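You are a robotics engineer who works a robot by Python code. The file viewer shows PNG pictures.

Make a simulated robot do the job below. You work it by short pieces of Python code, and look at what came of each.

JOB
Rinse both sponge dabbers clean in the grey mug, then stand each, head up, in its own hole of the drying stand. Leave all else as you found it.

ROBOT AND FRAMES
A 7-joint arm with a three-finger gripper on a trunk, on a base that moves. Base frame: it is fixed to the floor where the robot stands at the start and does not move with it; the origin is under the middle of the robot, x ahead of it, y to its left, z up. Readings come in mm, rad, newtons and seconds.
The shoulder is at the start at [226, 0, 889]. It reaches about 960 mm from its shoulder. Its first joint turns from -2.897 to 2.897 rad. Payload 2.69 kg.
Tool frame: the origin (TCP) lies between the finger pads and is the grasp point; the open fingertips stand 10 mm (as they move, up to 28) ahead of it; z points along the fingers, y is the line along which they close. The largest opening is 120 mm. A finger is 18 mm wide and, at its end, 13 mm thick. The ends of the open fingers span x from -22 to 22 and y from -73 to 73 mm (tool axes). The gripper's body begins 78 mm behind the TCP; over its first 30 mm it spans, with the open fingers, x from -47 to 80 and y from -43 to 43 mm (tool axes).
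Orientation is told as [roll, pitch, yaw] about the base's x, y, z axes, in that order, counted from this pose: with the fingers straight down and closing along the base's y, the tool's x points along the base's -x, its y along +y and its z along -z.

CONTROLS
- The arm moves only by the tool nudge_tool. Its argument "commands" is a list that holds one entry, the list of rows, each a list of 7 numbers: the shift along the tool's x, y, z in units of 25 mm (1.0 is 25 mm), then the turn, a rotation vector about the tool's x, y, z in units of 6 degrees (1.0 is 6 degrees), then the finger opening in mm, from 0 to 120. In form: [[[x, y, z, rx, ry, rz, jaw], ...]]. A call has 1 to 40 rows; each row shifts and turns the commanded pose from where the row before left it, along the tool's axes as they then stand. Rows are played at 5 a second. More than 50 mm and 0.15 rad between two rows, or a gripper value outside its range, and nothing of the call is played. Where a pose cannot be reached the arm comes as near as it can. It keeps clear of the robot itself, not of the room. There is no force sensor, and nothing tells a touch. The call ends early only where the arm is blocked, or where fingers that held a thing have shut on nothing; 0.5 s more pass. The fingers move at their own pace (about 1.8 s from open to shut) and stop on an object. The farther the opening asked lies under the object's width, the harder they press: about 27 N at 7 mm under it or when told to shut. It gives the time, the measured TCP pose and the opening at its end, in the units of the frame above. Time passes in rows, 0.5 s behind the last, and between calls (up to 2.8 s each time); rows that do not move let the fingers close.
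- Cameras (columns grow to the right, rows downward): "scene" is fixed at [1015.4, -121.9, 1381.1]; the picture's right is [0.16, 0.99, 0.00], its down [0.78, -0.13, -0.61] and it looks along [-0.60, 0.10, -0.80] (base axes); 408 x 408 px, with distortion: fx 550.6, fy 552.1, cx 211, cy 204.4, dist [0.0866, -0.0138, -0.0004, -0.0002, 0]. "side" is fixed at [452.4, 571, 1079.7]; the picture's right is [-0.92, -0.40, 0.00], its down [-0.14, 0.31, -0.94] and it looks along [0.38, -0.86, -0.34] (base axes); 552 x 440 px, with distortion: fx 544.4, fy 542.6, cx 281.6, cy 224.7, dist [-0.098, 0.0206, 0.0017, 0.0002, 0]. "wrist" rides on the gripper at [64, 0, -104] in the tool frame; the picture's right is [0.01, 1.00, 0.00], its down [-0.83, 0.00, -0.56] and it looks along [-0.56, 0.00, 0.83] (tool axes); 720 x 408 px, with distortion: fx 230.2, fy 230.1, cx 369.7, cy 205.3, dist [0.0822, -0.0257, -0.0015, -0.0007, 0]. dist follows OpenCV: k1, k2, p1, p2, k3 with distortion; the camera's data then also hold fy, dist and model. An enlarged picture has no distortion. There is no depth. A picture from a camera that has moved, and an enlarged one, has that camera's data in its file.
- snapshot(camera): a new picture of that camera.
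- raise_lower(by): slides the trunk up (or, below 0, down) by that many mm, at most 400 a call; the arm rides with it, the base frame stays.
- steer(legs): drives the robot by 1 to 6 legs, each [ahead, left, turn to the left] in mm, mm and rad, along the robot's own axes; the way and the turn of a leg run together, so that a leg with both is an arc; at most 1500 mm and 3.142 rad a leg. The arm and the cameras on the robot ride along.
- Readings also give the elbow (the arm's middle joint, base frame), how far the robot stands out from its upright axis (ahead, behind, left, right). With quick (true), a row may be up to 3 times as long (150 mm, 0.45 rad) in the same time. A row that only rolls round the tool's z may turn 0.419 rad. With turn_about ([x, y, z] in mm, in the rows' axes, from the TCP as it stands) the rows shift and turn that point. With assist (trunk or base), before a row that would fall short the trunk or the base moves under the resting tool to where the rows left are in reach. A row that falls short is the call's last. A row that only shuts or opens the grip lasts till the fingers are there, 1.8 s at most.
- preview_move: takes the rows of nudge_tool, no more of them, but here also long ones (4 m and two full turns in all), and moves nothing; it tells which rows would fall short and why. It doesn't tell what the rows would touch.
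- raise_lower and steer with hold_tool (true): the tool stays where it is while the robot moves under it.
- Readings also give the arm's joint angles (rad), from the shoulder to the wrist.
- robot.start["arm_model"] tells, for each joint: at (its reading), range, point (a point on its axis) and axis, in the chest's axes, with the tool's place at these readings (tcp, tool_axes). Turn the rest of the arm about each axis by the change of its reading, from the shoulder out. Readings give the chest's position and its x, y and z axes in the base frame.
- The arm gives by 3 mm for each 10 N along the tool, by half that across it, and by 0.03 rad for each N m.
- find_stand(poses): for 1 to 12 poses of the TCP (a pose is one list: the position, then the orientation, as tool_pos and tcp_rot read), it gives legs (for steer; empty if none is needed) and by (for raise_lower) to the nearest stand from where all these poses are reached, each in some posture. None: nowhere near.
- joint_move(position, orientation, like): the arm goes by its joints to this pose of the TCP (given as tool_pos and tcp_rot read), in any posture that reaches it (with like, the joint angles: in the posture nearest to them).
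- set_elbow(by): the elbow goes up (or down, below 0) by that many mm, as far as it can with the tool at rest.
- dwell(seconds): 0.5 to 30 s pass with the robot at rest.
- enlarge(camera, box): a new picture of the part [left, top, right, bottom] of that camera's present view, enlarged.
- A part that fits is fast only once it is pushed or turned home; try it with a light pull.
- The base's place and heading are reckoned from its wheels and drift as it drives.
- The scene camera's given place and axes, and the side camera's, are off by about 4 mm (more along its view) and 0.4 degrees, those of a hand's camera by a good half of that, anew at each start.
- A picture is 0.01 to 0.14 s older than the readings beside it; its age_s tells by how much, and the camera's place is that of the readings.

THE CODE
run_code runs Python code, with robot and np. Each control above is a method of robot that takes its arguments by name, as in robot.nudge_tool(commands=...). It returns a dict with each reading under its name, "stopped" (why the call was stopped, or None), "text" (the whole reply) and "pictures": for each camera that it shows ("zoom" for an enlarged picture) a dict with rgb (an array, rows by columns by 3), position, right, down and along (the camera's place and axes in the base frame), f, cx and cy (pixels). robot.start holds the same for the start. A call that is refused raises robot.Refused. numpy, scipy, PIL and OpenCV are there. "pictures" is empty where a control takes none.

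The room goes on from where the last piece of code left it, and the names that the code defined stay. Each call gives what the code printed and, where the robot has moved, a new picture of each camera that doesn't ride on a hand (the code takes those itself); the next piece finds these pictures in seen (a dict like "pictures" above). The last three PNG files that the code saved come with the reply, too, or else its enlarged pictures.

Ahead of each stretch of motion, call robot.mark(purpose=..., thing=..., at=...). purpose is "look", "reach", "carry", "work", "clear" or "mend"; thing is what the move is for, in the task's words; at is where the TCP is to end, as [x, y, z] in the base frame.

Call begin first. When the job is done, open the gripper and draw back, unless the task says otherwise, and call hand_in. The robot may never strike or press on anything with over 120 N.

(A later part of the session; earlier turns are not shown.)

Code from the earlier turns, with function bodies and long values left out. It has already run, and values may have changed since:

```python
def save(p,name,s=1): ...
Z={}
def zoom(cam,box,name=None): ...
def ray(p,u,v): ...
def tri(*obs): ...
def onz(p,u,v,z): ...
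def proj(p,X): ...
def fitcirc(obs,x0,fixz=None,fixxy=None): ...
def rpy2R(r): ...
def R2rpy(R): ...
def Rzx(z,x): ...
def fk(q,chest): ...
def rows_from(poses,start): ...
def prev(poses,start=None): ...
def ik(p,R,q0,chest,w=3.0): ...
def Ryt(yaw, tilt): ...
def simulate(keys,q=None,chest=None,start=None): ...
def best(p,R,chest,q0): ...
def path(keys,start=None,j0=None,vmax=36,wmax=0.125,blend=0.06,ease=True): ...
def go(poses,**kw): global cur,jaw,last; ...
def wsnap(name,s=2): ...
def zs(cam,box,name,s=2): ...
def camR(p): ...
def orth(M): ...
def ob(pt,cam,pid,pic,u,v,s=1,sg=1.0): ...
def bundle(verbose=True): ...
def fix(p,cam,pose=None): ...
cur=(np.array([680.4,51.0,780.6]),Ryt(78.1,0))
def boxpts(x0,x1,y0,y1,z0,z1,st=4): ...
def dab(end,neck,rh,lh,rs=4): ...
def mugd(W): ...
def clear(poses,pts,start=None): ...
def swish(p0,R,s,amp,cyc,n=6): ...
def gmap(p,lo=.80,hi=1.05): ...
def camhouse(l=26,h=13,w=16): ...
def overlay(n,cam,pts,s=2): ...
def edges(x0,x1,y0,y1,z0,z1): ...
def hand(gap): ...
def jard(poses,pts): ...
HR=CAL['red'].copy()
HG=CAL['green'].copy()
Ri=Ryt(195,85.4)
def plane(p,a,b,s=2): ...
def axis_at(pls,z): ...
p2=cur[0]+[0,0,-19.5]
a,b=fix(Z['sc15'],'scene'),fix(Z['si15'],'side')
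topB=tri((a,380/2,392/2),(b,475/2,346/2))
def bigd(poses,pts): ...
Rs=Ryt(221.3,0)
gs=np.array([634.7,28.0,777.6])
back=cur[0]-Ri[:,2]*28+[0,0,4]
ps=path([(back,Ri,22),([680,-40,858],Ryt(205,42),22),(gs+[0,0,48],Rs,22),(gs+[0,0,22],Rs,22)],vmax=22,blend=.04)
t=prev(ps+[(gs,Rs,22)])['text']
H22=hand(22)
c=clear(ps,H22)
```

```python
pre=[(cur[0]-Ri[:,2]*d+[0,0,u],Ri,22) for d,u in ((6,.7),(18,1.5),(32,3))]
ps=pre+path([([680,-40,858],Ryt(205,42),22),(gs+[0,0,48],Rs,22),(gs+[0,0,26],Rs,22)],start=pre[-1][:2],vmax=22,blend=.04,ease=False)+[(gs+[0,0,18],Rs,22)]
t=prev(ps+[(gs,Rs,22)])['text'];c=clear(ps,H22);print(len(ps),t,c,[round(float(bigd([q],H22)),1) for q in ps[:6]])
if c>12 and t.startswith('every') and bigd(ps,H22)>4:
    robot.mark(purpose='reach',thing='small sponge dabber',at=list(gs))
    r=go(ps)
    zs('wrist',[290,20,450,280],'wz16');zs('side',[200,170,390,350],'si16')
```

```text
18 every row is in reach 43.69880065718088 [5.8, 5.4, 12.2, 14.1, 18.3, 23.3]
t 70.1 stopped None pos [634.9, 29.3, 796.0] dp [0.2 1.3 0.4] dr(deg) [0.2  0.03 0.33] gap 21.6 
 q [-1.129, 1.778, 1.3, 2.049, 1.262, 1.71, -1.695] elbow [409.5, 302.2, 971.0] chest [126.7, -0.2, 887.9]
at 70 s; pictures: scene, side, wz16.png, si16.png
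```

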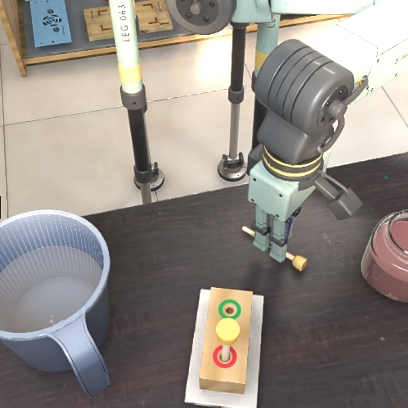

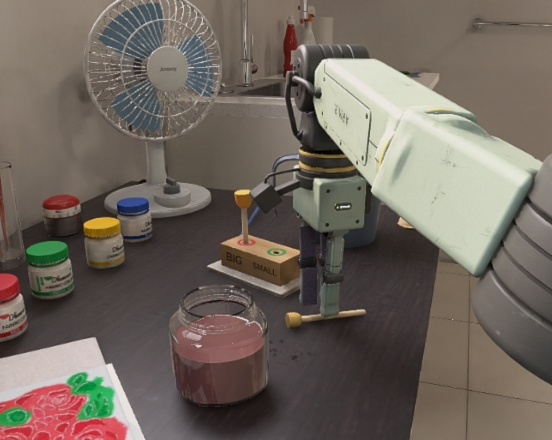

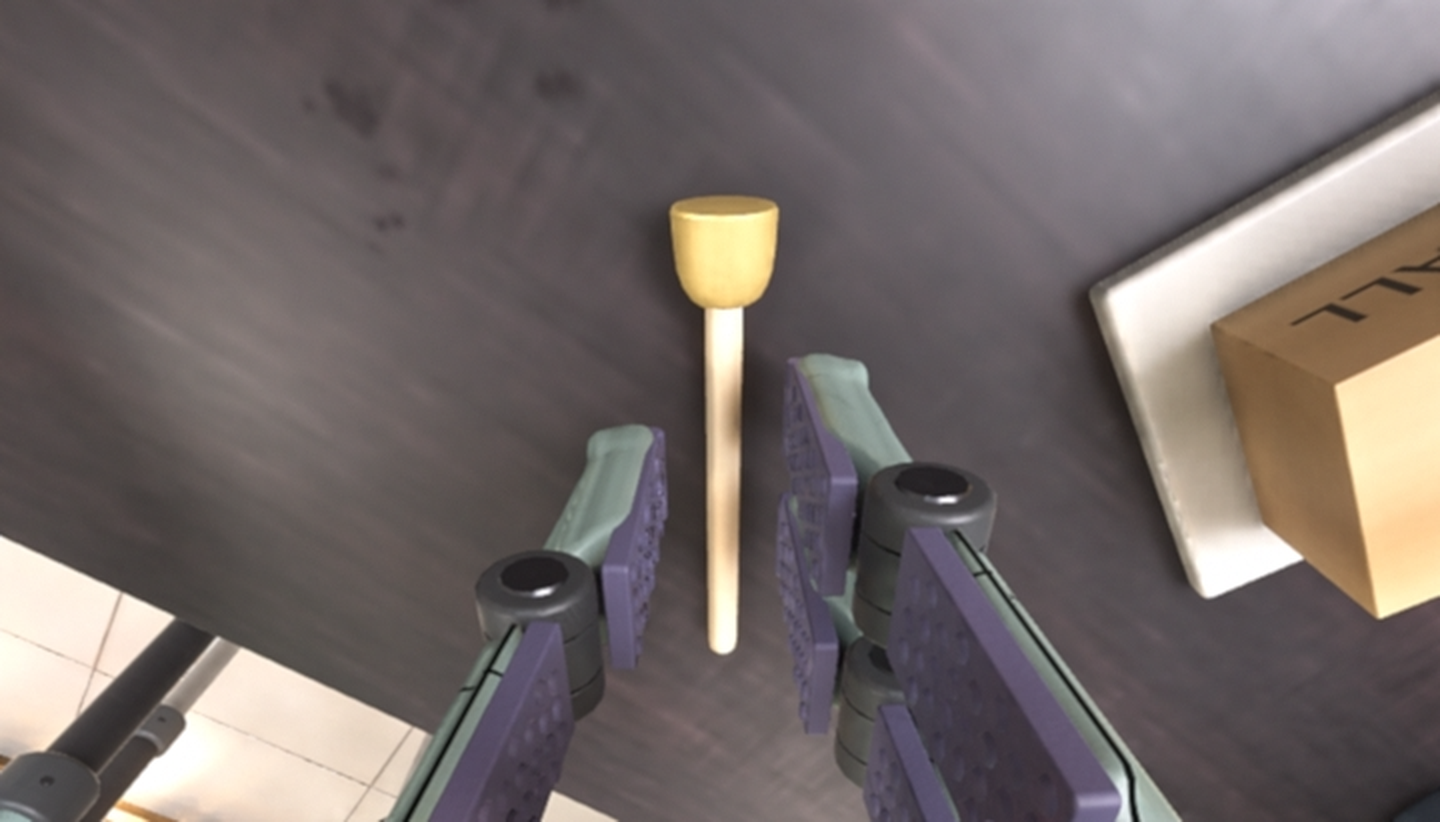

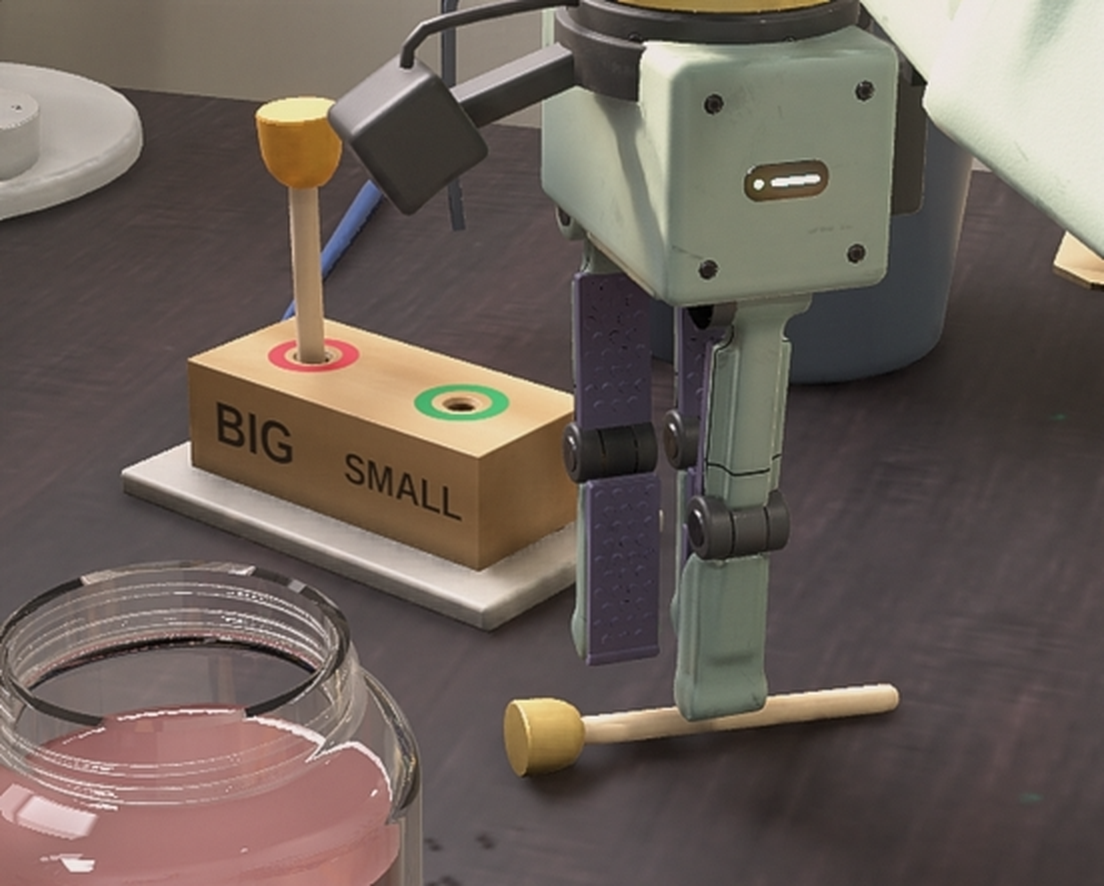

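```python
robot.mark(purpose='reach',thing='small sponge dabber',at=list(gs))
r=go(path([(gs,Rs,22)],vmax=12)+[(gs,Rs,22),(gs,Rs,0)])
zs('wrist',[290,20,450,280],'wz17');zs('side',[270,280,380,350],'si17')
eS=np.array([-54.5,0,26.4]);S2=np.concatenate(dab(eS,[29.5,0,21.7],9,17,3.4));ALL2=np.r_[hand(7),S2]
for hd in (195,198,201):
    Ri=Ryt(hd,86.8);phov=HG+[0,0,10]-Ri@eS
    ps=path([(gs+[0,0,55],Rs,0),([690,-35,875],Ryt(207,48),0),(phov+[0,0,8],Ri,0),(phov,Ri,0)],vmax=22,blend=.04)
    pe=phov-[0,0,39]
    print(hd,len(ps),prev(ps+[(pe,Ri,0),(pe-Ri[:,2]*22,Ri,22),([650,-75,890],Ryt(hd,45),60)])['text'],clear(ps+[(pe,Ri,0)],ALL2),bigd(ps,ALL2))
print([round(float((ALL2@R.T+p)[:,2].min())) for p,R,_ in ps])
```

```text
t 72.3 stopped None pos [634.9, 27.4, 777.9] dp [ 0.2 -0.6  0.3] dr(deg) [ 0.28 -0.06  0.33] gap 6.6 
 q [-1.131, 1.758, 1.337, 2.07, 1.295, 1.684, -1.702] elbow [409.0, 303.7, 962.2] chest [126.7, -0.2, 887.9]
195 18 would fall short: row 21 (row 21: joint 4, 5, 6 at its end (1 is at the shoulder); short by 82.0 mm and 0.716 rad; another posture of the arm reaches the last pose; with assist the robot looks for a place from which the rows are in reach) 64.89984583103997 31.500858603576013
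198 18 every row is in reach 59.36347267292678 30.76726030488061
201 18 every row is in reach 53.94720834160704 30.070196979211932
[754, 768, 789, 800, 803, 803, 804, 806, 808, 811, 813, 811, 809, 808, 807, 806, 803, 800]
at 72 s; pictures: scene, side, wz17.png, si17.png
```

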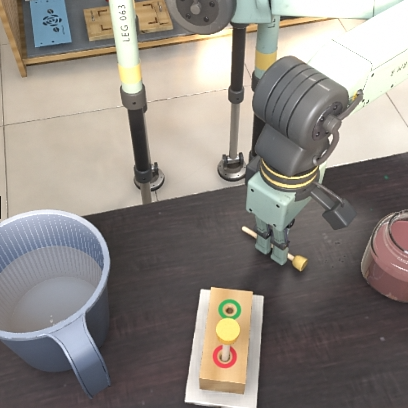

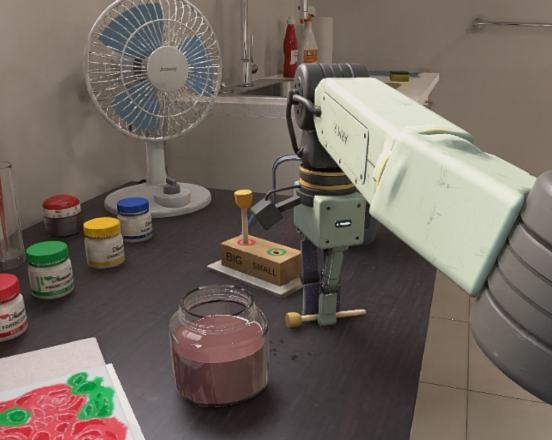

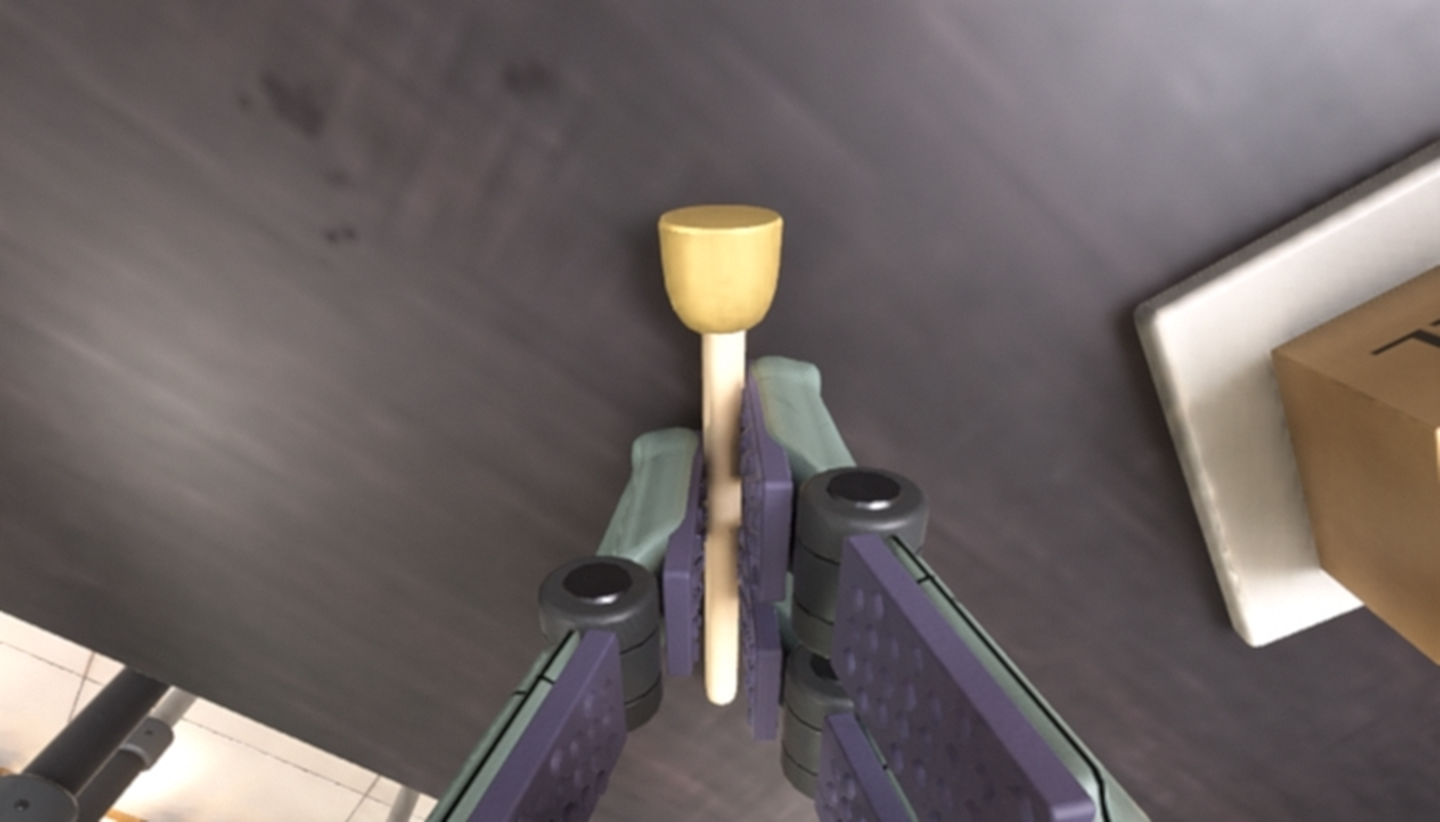

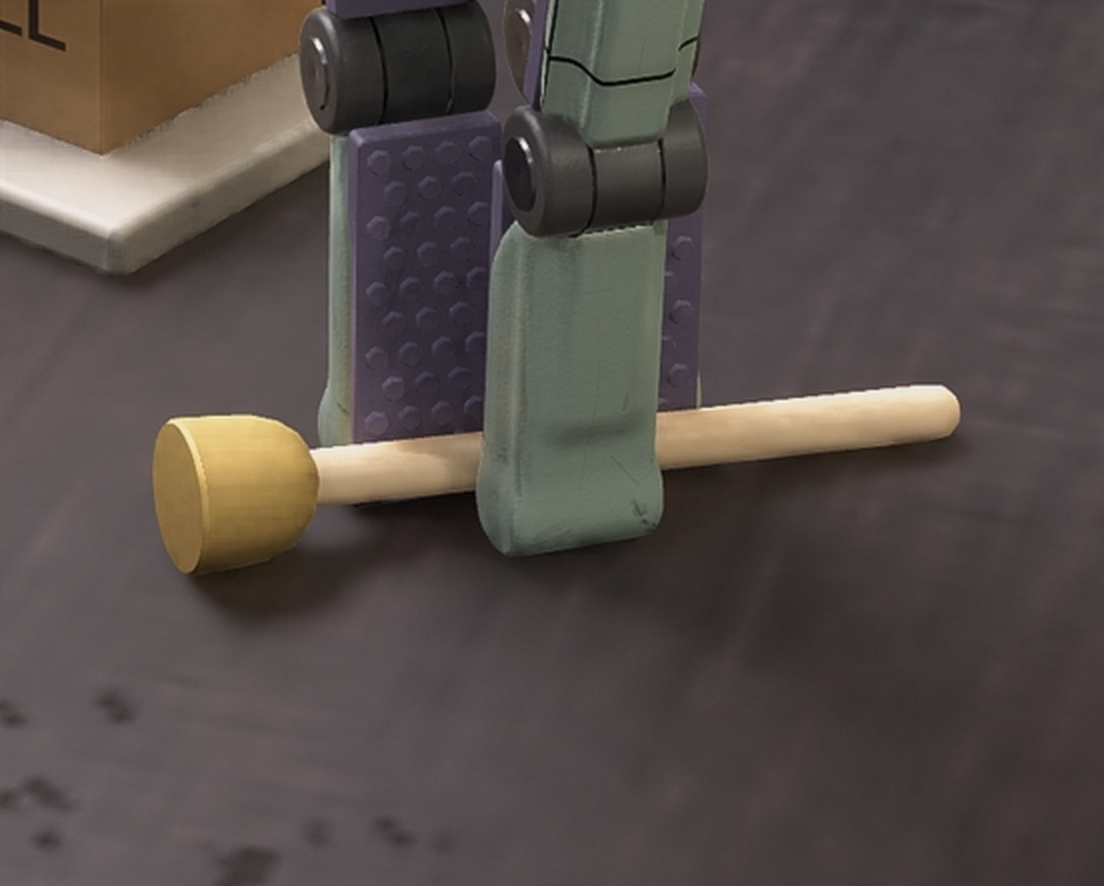

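```python
Ri=Ryt(199,86.8);phov=HG+[0.5,0.5,9]-Ri@eS
ps=path([(gs+[0,0,58],Rs,0),([690,-35,880],Ryt(207,48),0),(phov+[0,0,10],Ri,0),(phov,Ri,0)],vmax=22,blend=.04)
robot.mark(purpose='carry',thing='small sponge dabber to its hole of the drying stand',at=list(phov-[0,0,36]))
r=go(ps)
zs('wrist',[330,200,410,280],'wz18');zs('scene',[185,240,275,330],'sc18');zs('side',[215,160,345,270],'si18')
```

```text
t 76.3 stopped None pos [711.4, -60.6, 854.9] dp [ 0.79 -1.11 -0.13] dr(deg) [ 0.08  0.2  -0.12] gap 6.6 
 q [-0.691, 2.032, 1.817, 2.494, 2.737, 1.951, -2.149] elbow [499.6, 178.3, 1038.7] chest [126.7, -0.2, 887.9]
at 76 s; pictures: scene, side, wz18.png, sc18.png, si18.png
```

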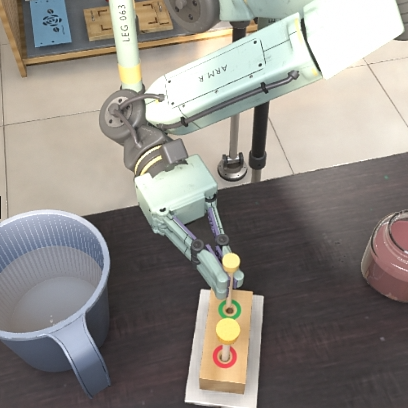

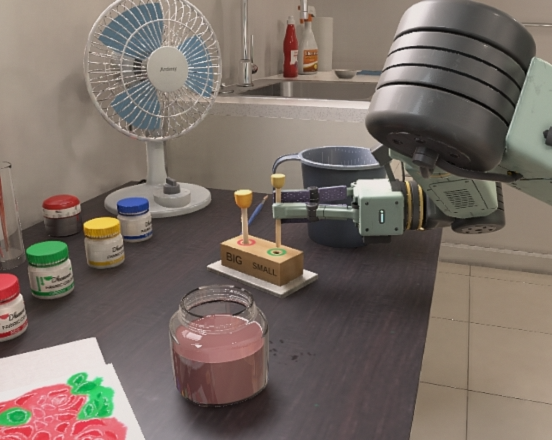

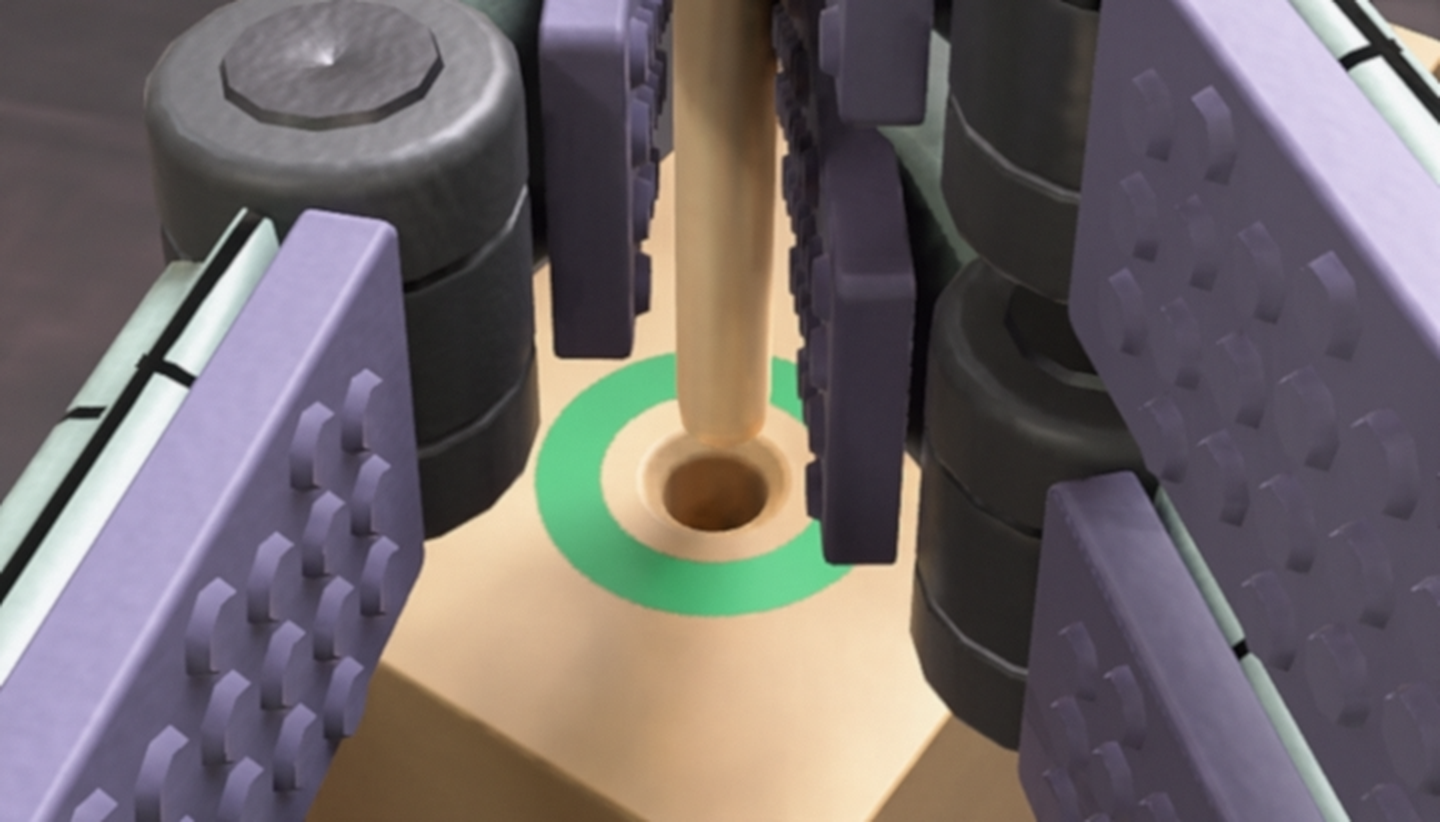

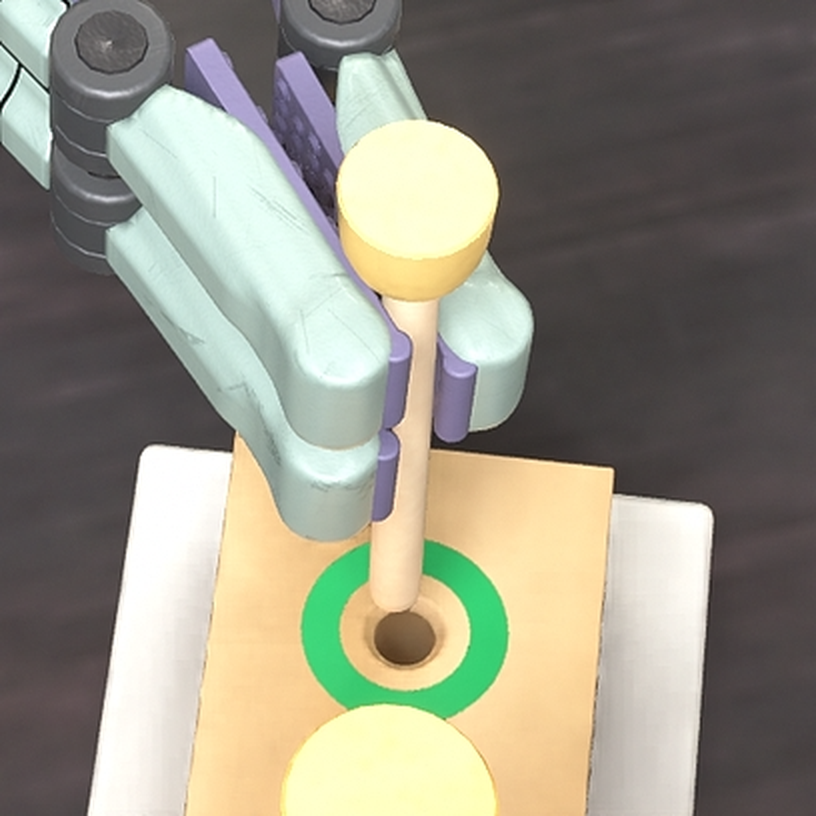

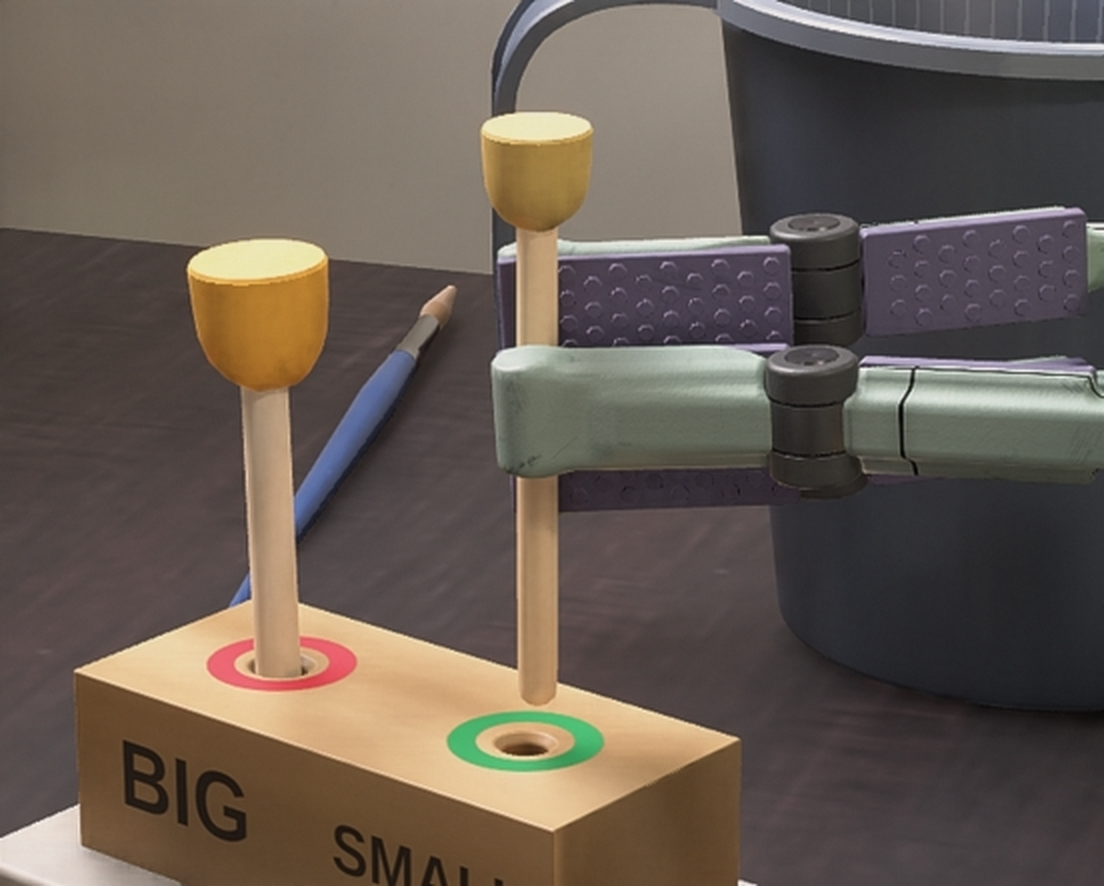

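```python
a,b=fix(Z['sc18'],'scene'),fix(Z['si18'],'side')
hole,err=tri((a,405/2,630.5/2),(b,525.5/2,740.5/2));print('hole',hole,err)
pls=[plane(a,(418,186),(395.5,591)),plane(b,(536.5,240),(538,690))]
print('end',tri((a,395.5/2,593/2),(b,538/2,700/2)),'top',tri((a,418/2,186/2),(b,537/2,126/2)))
e0,e1=axis_at(pls,799),axis_at(pls,899);off=hole[:2]-e0[:2];print(e0,e1,'lean deg',np.degrees((e1-e0)[:2]/100),'offset',off,'along tool y',off@Ri[:2,1])
if np.linalg.norm(off)<4:
    o3=np.r_[off,0]
    r=go([(cur[0]+o3*.7+[0,0,-2.5],Ri,0),(cur[0]+o3+[0,0,-5.5],Ri,0),(cur[0]+o3+[0,0,-7],Ri,0)])
    zs('wrist',[330,200,410,280],'wz19');zs('scene',[195,260,265,330],'sc19');zs('side',[230,195,322,269],'si19')
```

```text
hole [732.05 -52.36 790.51] [0.05, 0.05]
end (array([730.2 , -53.47, 797.81]), [0.05, 0.05]) top (array([730.17, -53.71, 897.7 ]), [0.2, 0.2])
[730.12 -53.43 799.  ] [730.05 -53.55 899.  ] lean deg [-0.04 -0.07] offset [1.93 1.07] along tool y -0.3814807966793769
t 77.2 stopped None pos [712.8, -60.6, 847.6] dp [ 0.26 -2.18 -0.43] dr(deg) [0.08 0.26 0.05] gap 6.6 
 q [-0.682, 2.019, 1.843, 2.485, 2.754, 1.951, -2.154] elbow [502.6, 181.9, 1032.1] chest [126.7, -0.2, 887.9]
at 77 s; pictures: scene, side, wz19.png, sc19.png, si19.png
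```

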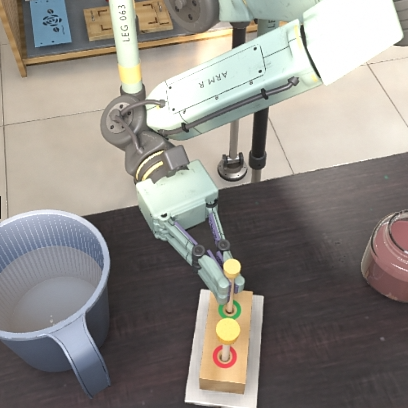

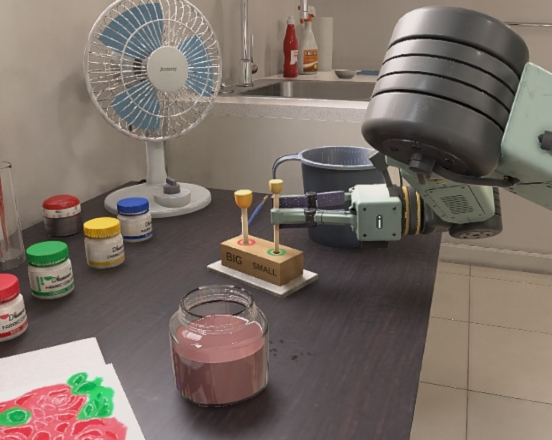

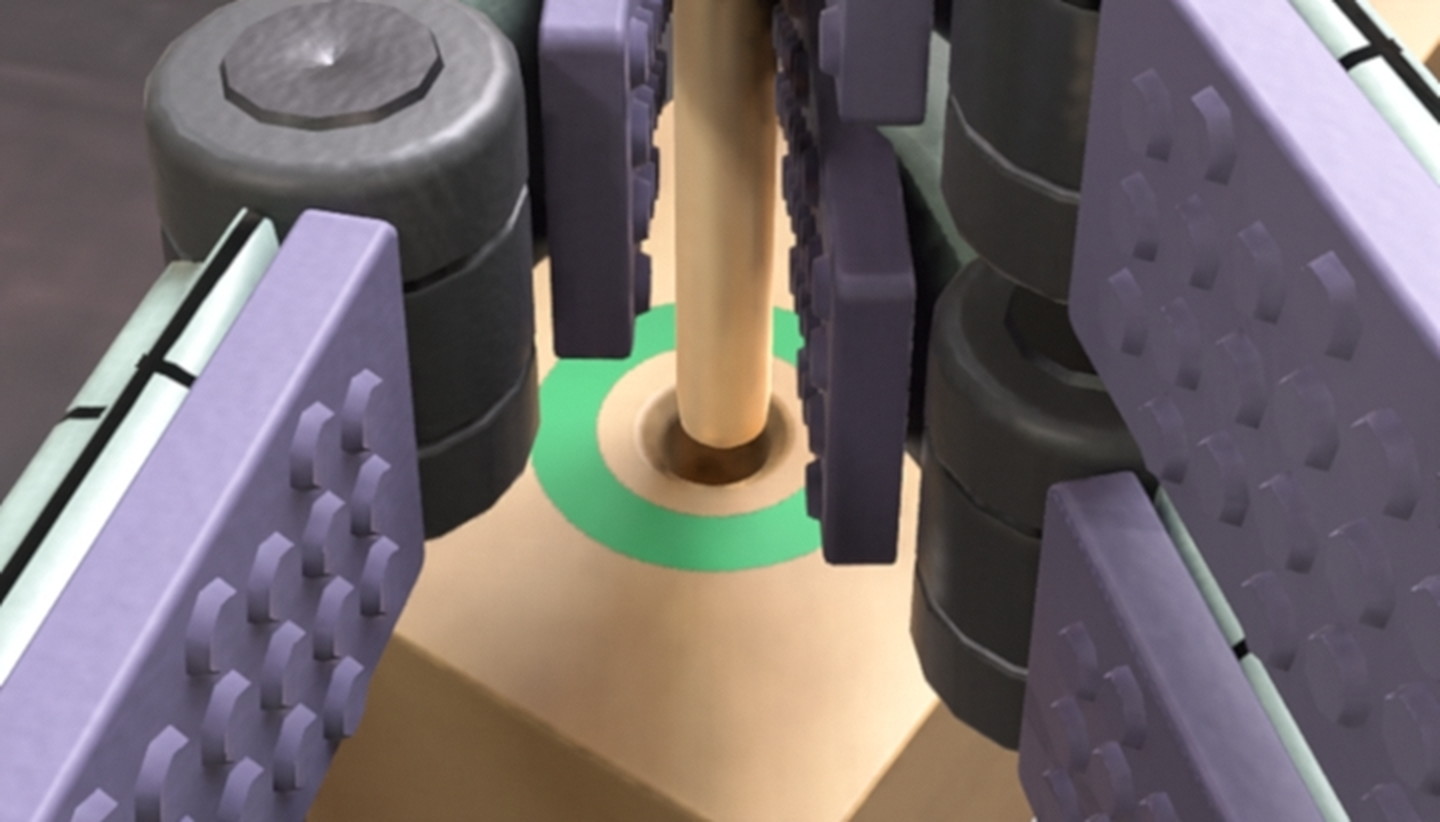

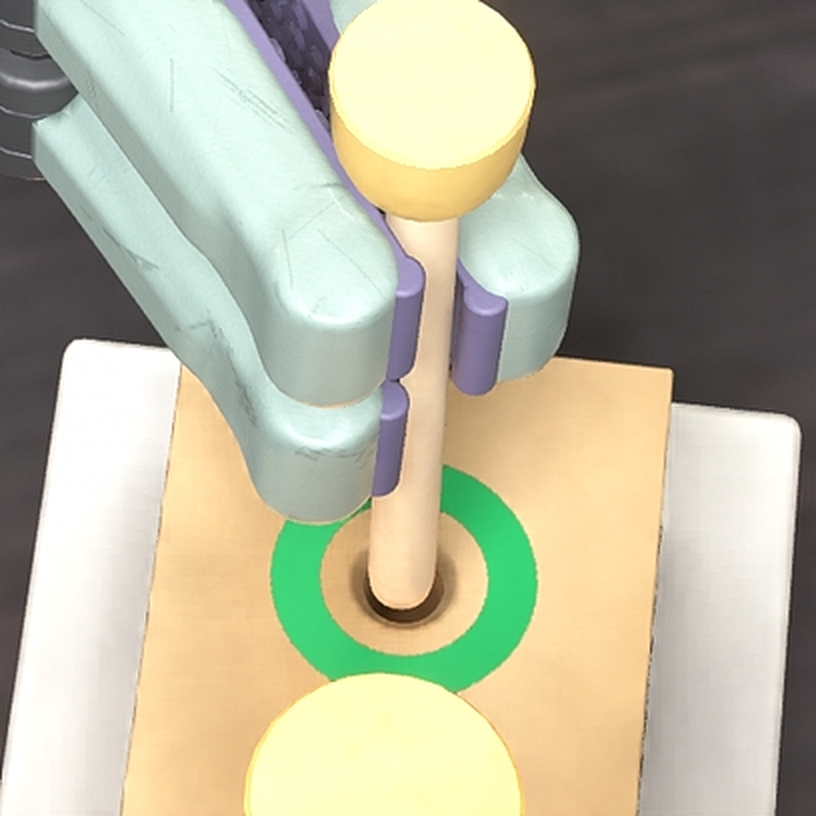

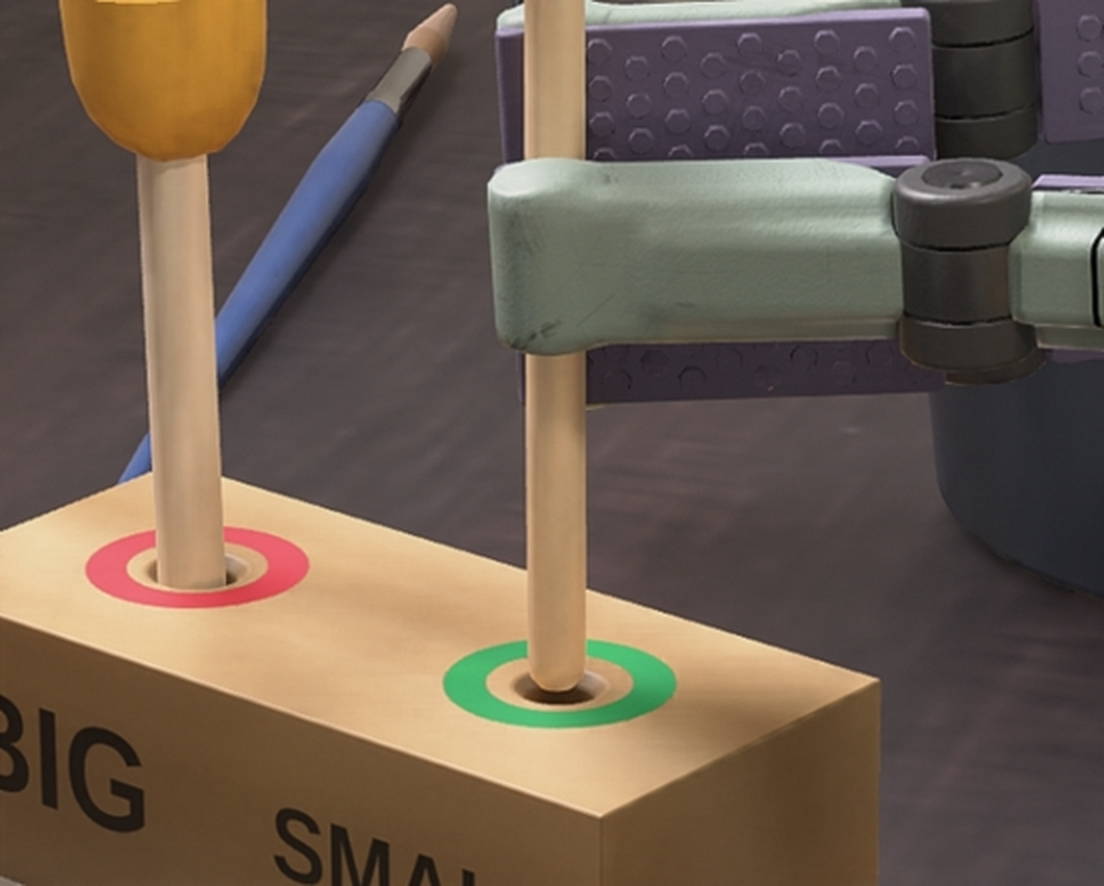

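```python
c=cur[0]-.5*Ri[:,1]-.3*Ri[:,2]
r=go([(c+[0,0,-d],Ri,0) for d in (1,3.5,7.5,12.5,17.5,22,25.5,27)])
zs('wrist',[290,20,450,280],'wz20');zs('side',[215,160,345,270],'si20')
```

```text
t 79.1 stopped None pos [711.8, -57.3, 824.6] dp [-0.3   0.75  3.56] dr(deg) [-0.13  0.19  0.29] gap 6.6 
 q [-0.649, 1.974, 1.922, 2.477, 2.815, 1.981, -2.187] elbow [513.0, 175.7, 1018.9] chest [126.6, -0.3, 887.9]
at 79 s; pictures: scene, side, wz20.png, si20.png
```

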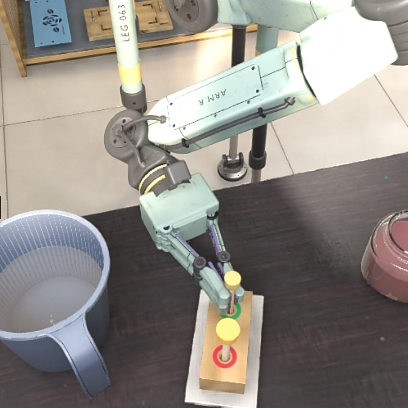

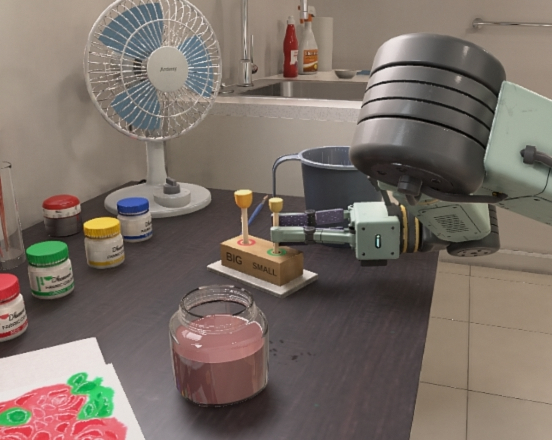

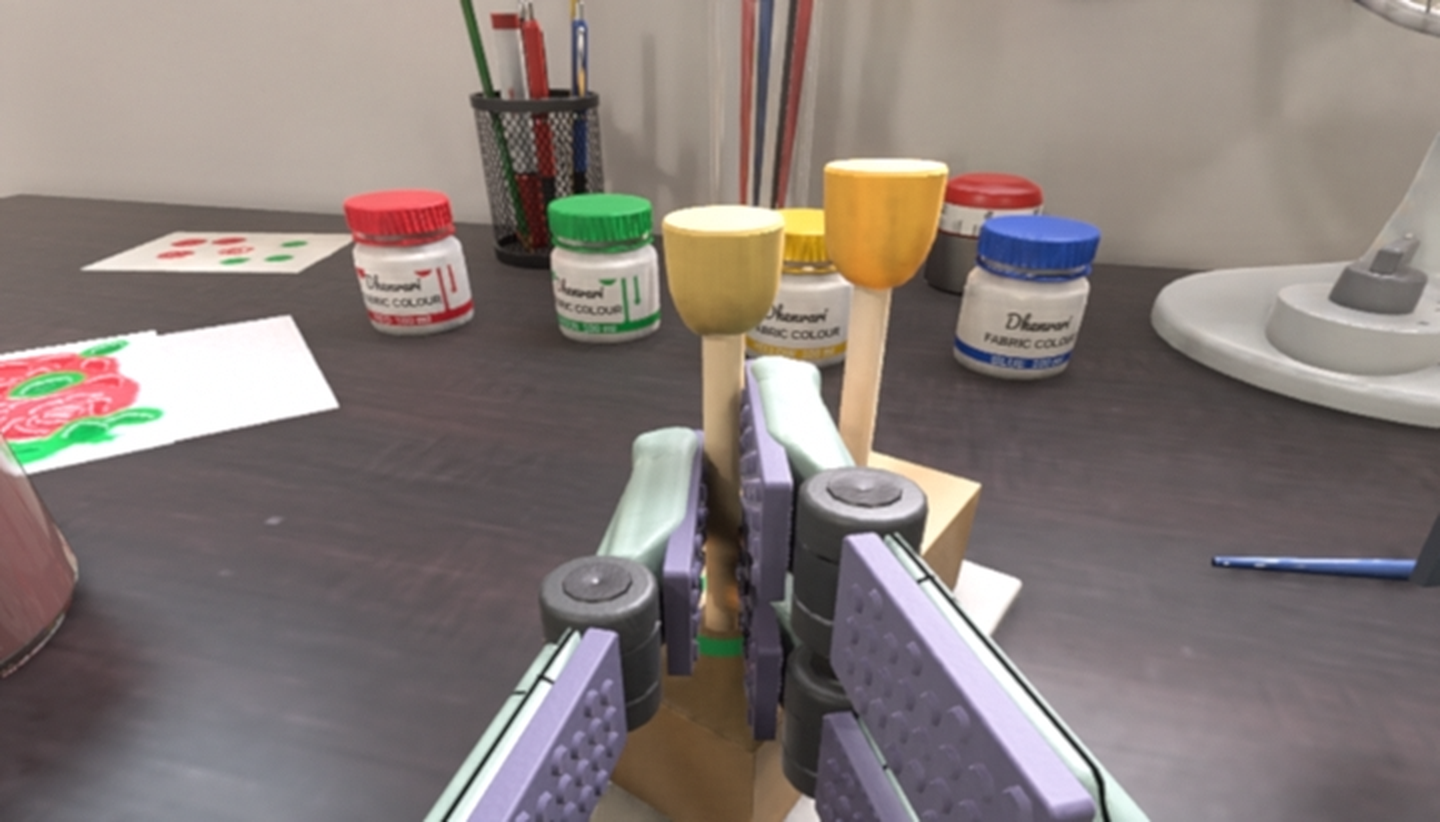

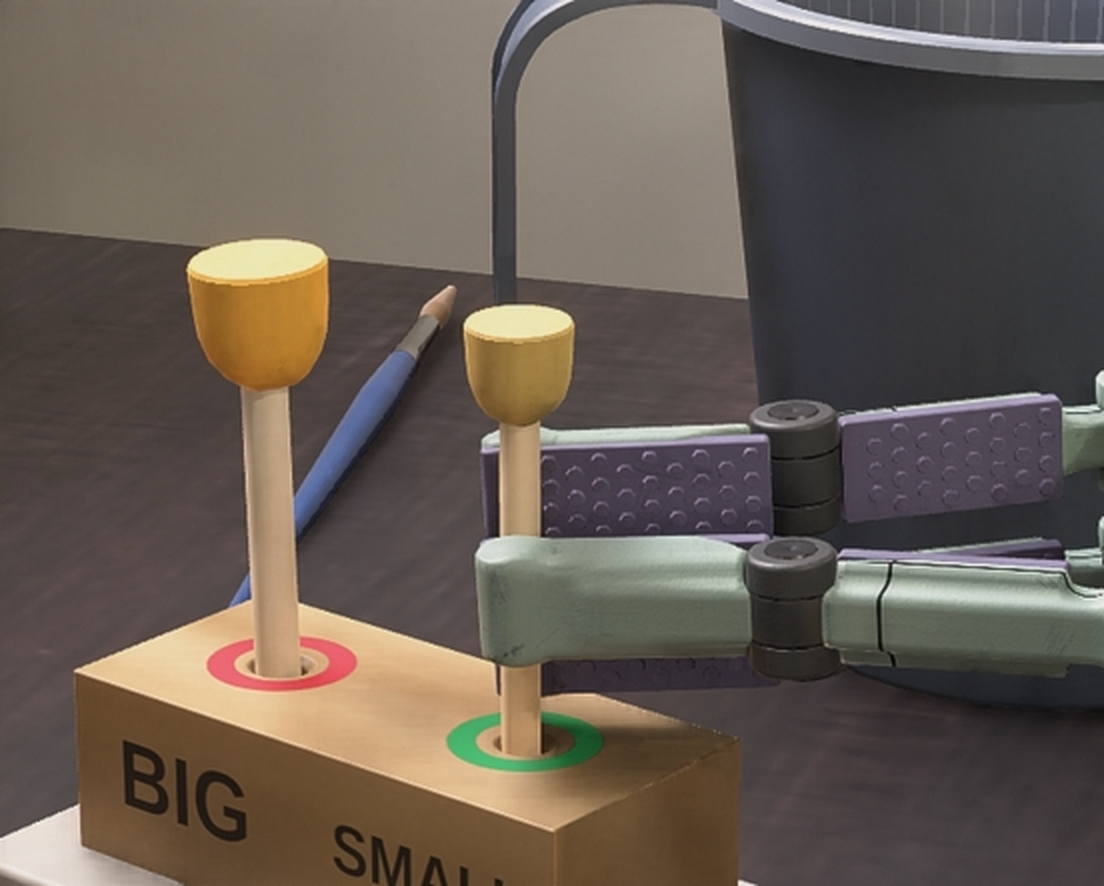

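```python
robot.mark(purpose='clear',thing='small sponge dabber',at=list(cur[0]))
r=go([(cur[0],Ri,34)])
zs('side',[215,160,345,270],'si21');zs('scene',[185,260,285,360],'sc21')
```

```text
t 79.8 stopped None pos [713.7, -56.8, 821.9] dp [1.6  1.25 0.86] dr(deg) [-0.16  0.24  0.23] gap 34.0 
 q [-0.651, 1.974, 1.925, 2.473, 2.819, 1.977, -2.187] elbow [513.0, 175.7, 1018.9] chest [126.7, -0.2, 887.9]
at 80 s; pictures: scene, side, si21.png, sc21.png
```

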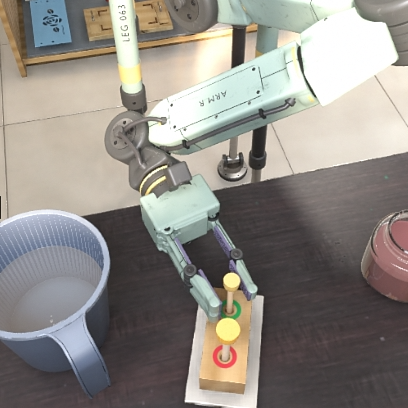

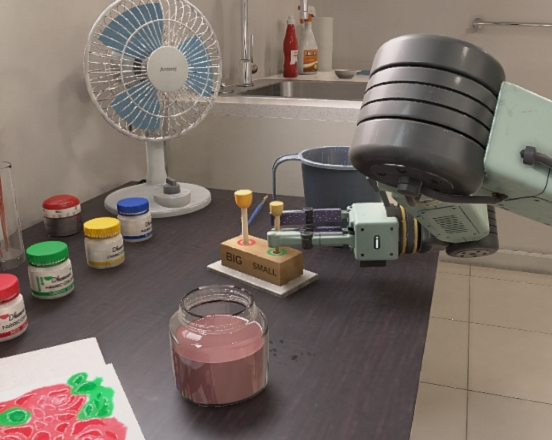

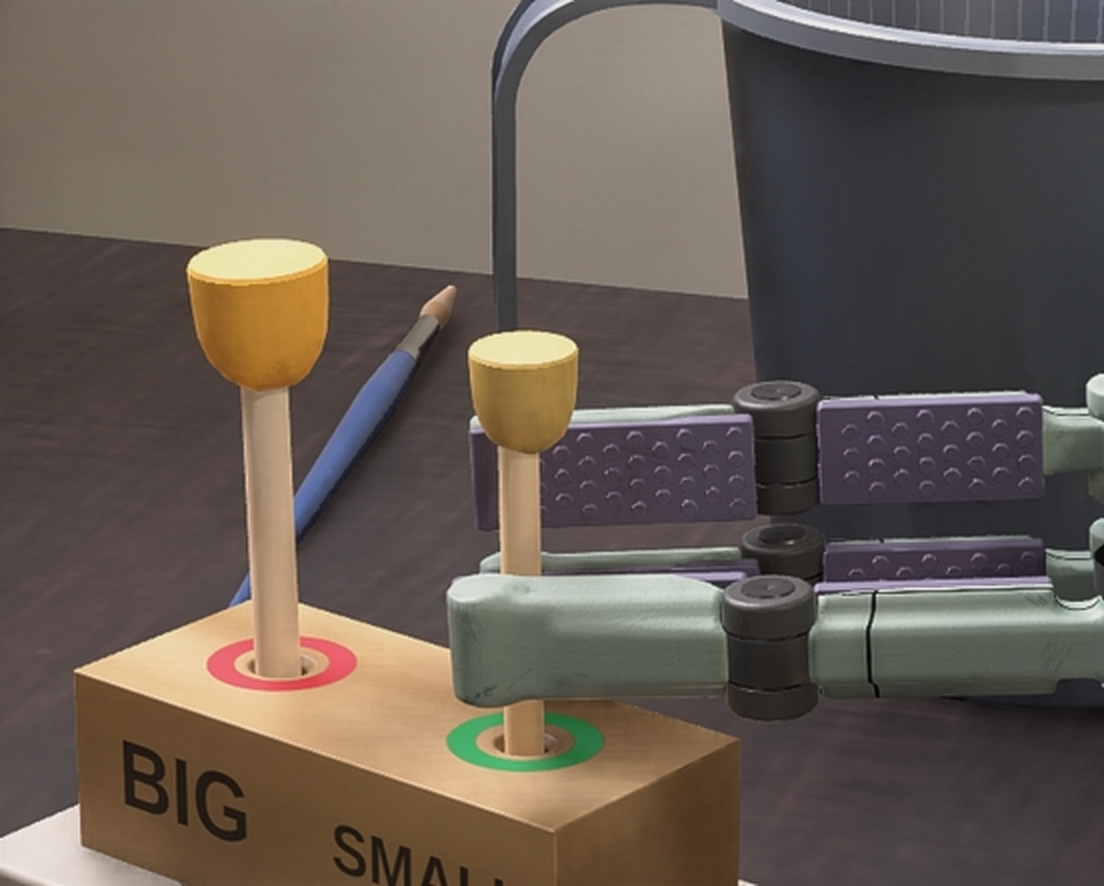

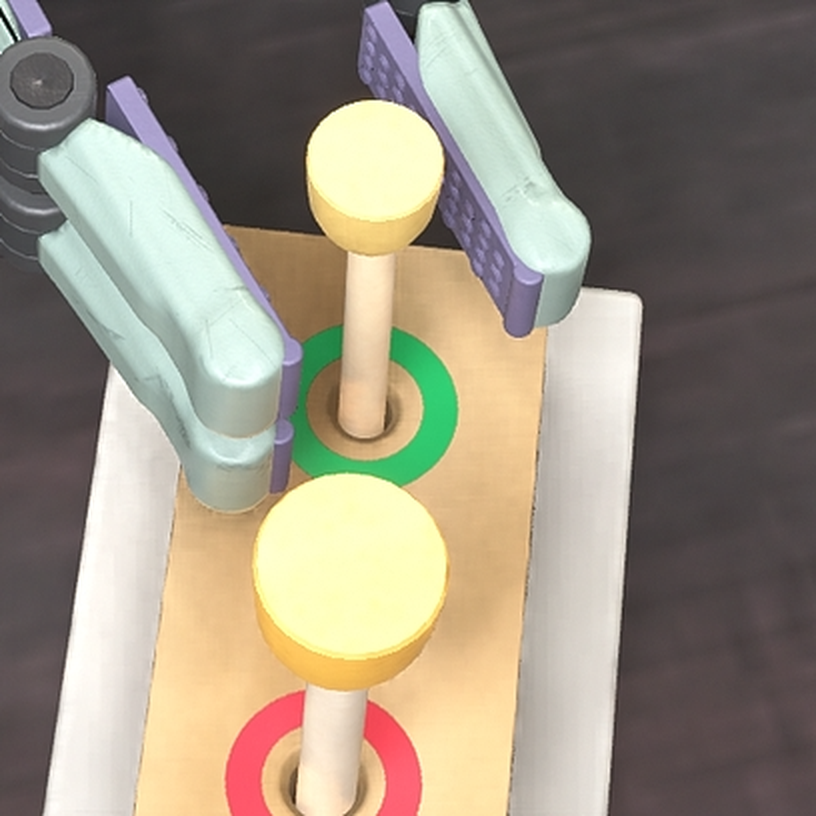

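```python
a,b=fix(Z['sc21'],'scene'),fix(Z['si21'],'side')
tS=tri((a,376/2,159/2),(b,524/2,348/2));tB=tri((a,351/2,564/2),(b,258/2,259/2))
dS=790.4-(tS[0][2]-99.9);print(tS,'depth',dS,tB,'depth',790.4-(tB[0][2]-104.9))
def smalld(poses):
    m=[]
    for p,R,j in poses:
        W=hand(j)@R.T+p;r_=np.linalg.norm(W[:,:2]-tS[0][:2],axis=1)
        m.append(round(float(min(np.hypot(np.maximum(r_-4,0),np.maximum(W[:,2]-845,0)).min(),np.hypot(np.maximum(r_-9.5,0),np.maximum(np.abs(W[:,2]-852)-9,0)).min())),1))
    return m
pre=[(cur[0]-Ri[:,2]*d+[0,0,u],Ri,34) for d,u in ((5,1.5),(14,5))]
pend=np.array([615,-75,905.])
ps=pre+path([(pend,Ryt(197,35),90)],start=pre[-1][:2],j0=34,vmax=22)
t=prev(ps)['text'];c=clear(ps,hand(90));sd=smalld(ps);print(t,c,sd,bigd(ps,hand(40)))
if dS>27 and t.startswith('every') and c>12 and min(sd)>4:
    robot.mark(purpose='clear',thing='drying stand with both dabbers',at=list(pend))
    r=go(ps)
    zs('side',[195,165,345,305],'si22');zs('scene',[165,260,305,408],'sc22');wsnap('w22')
```

```text
(array([731.57, -52.5 , 860.55]), [0.37, 0.37]) depth 29.752222443308824 (array([788.35, -66.58, 865.06]), [0.16, 0.16]) depth 30.241930999319607
every row is in reach 44.71919675818379 [6.4, 7.2, 8.7, 12.7, 20.0, 28.8, 39.0, 50.1, 61.9, 74.3, 82.8, 87.3] 29.7683898277828
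t 84.4 stopped None pos [615.5, -74.6, 904.2] dp [ 0.5  0.4 -0.8] dr(deg) [ 0.08 -0.1   0.03] gap 90.5 
 q [-0.887, 1.918, 1.014, 2.318, 1.545, 1.852, -1.74] elbow [458.7, 238.0, 1029.5] chest [126.7, 0.3, 889.9]
at 84 s; pictures: scene, side, si22.png, sc22.png, w22.png
```

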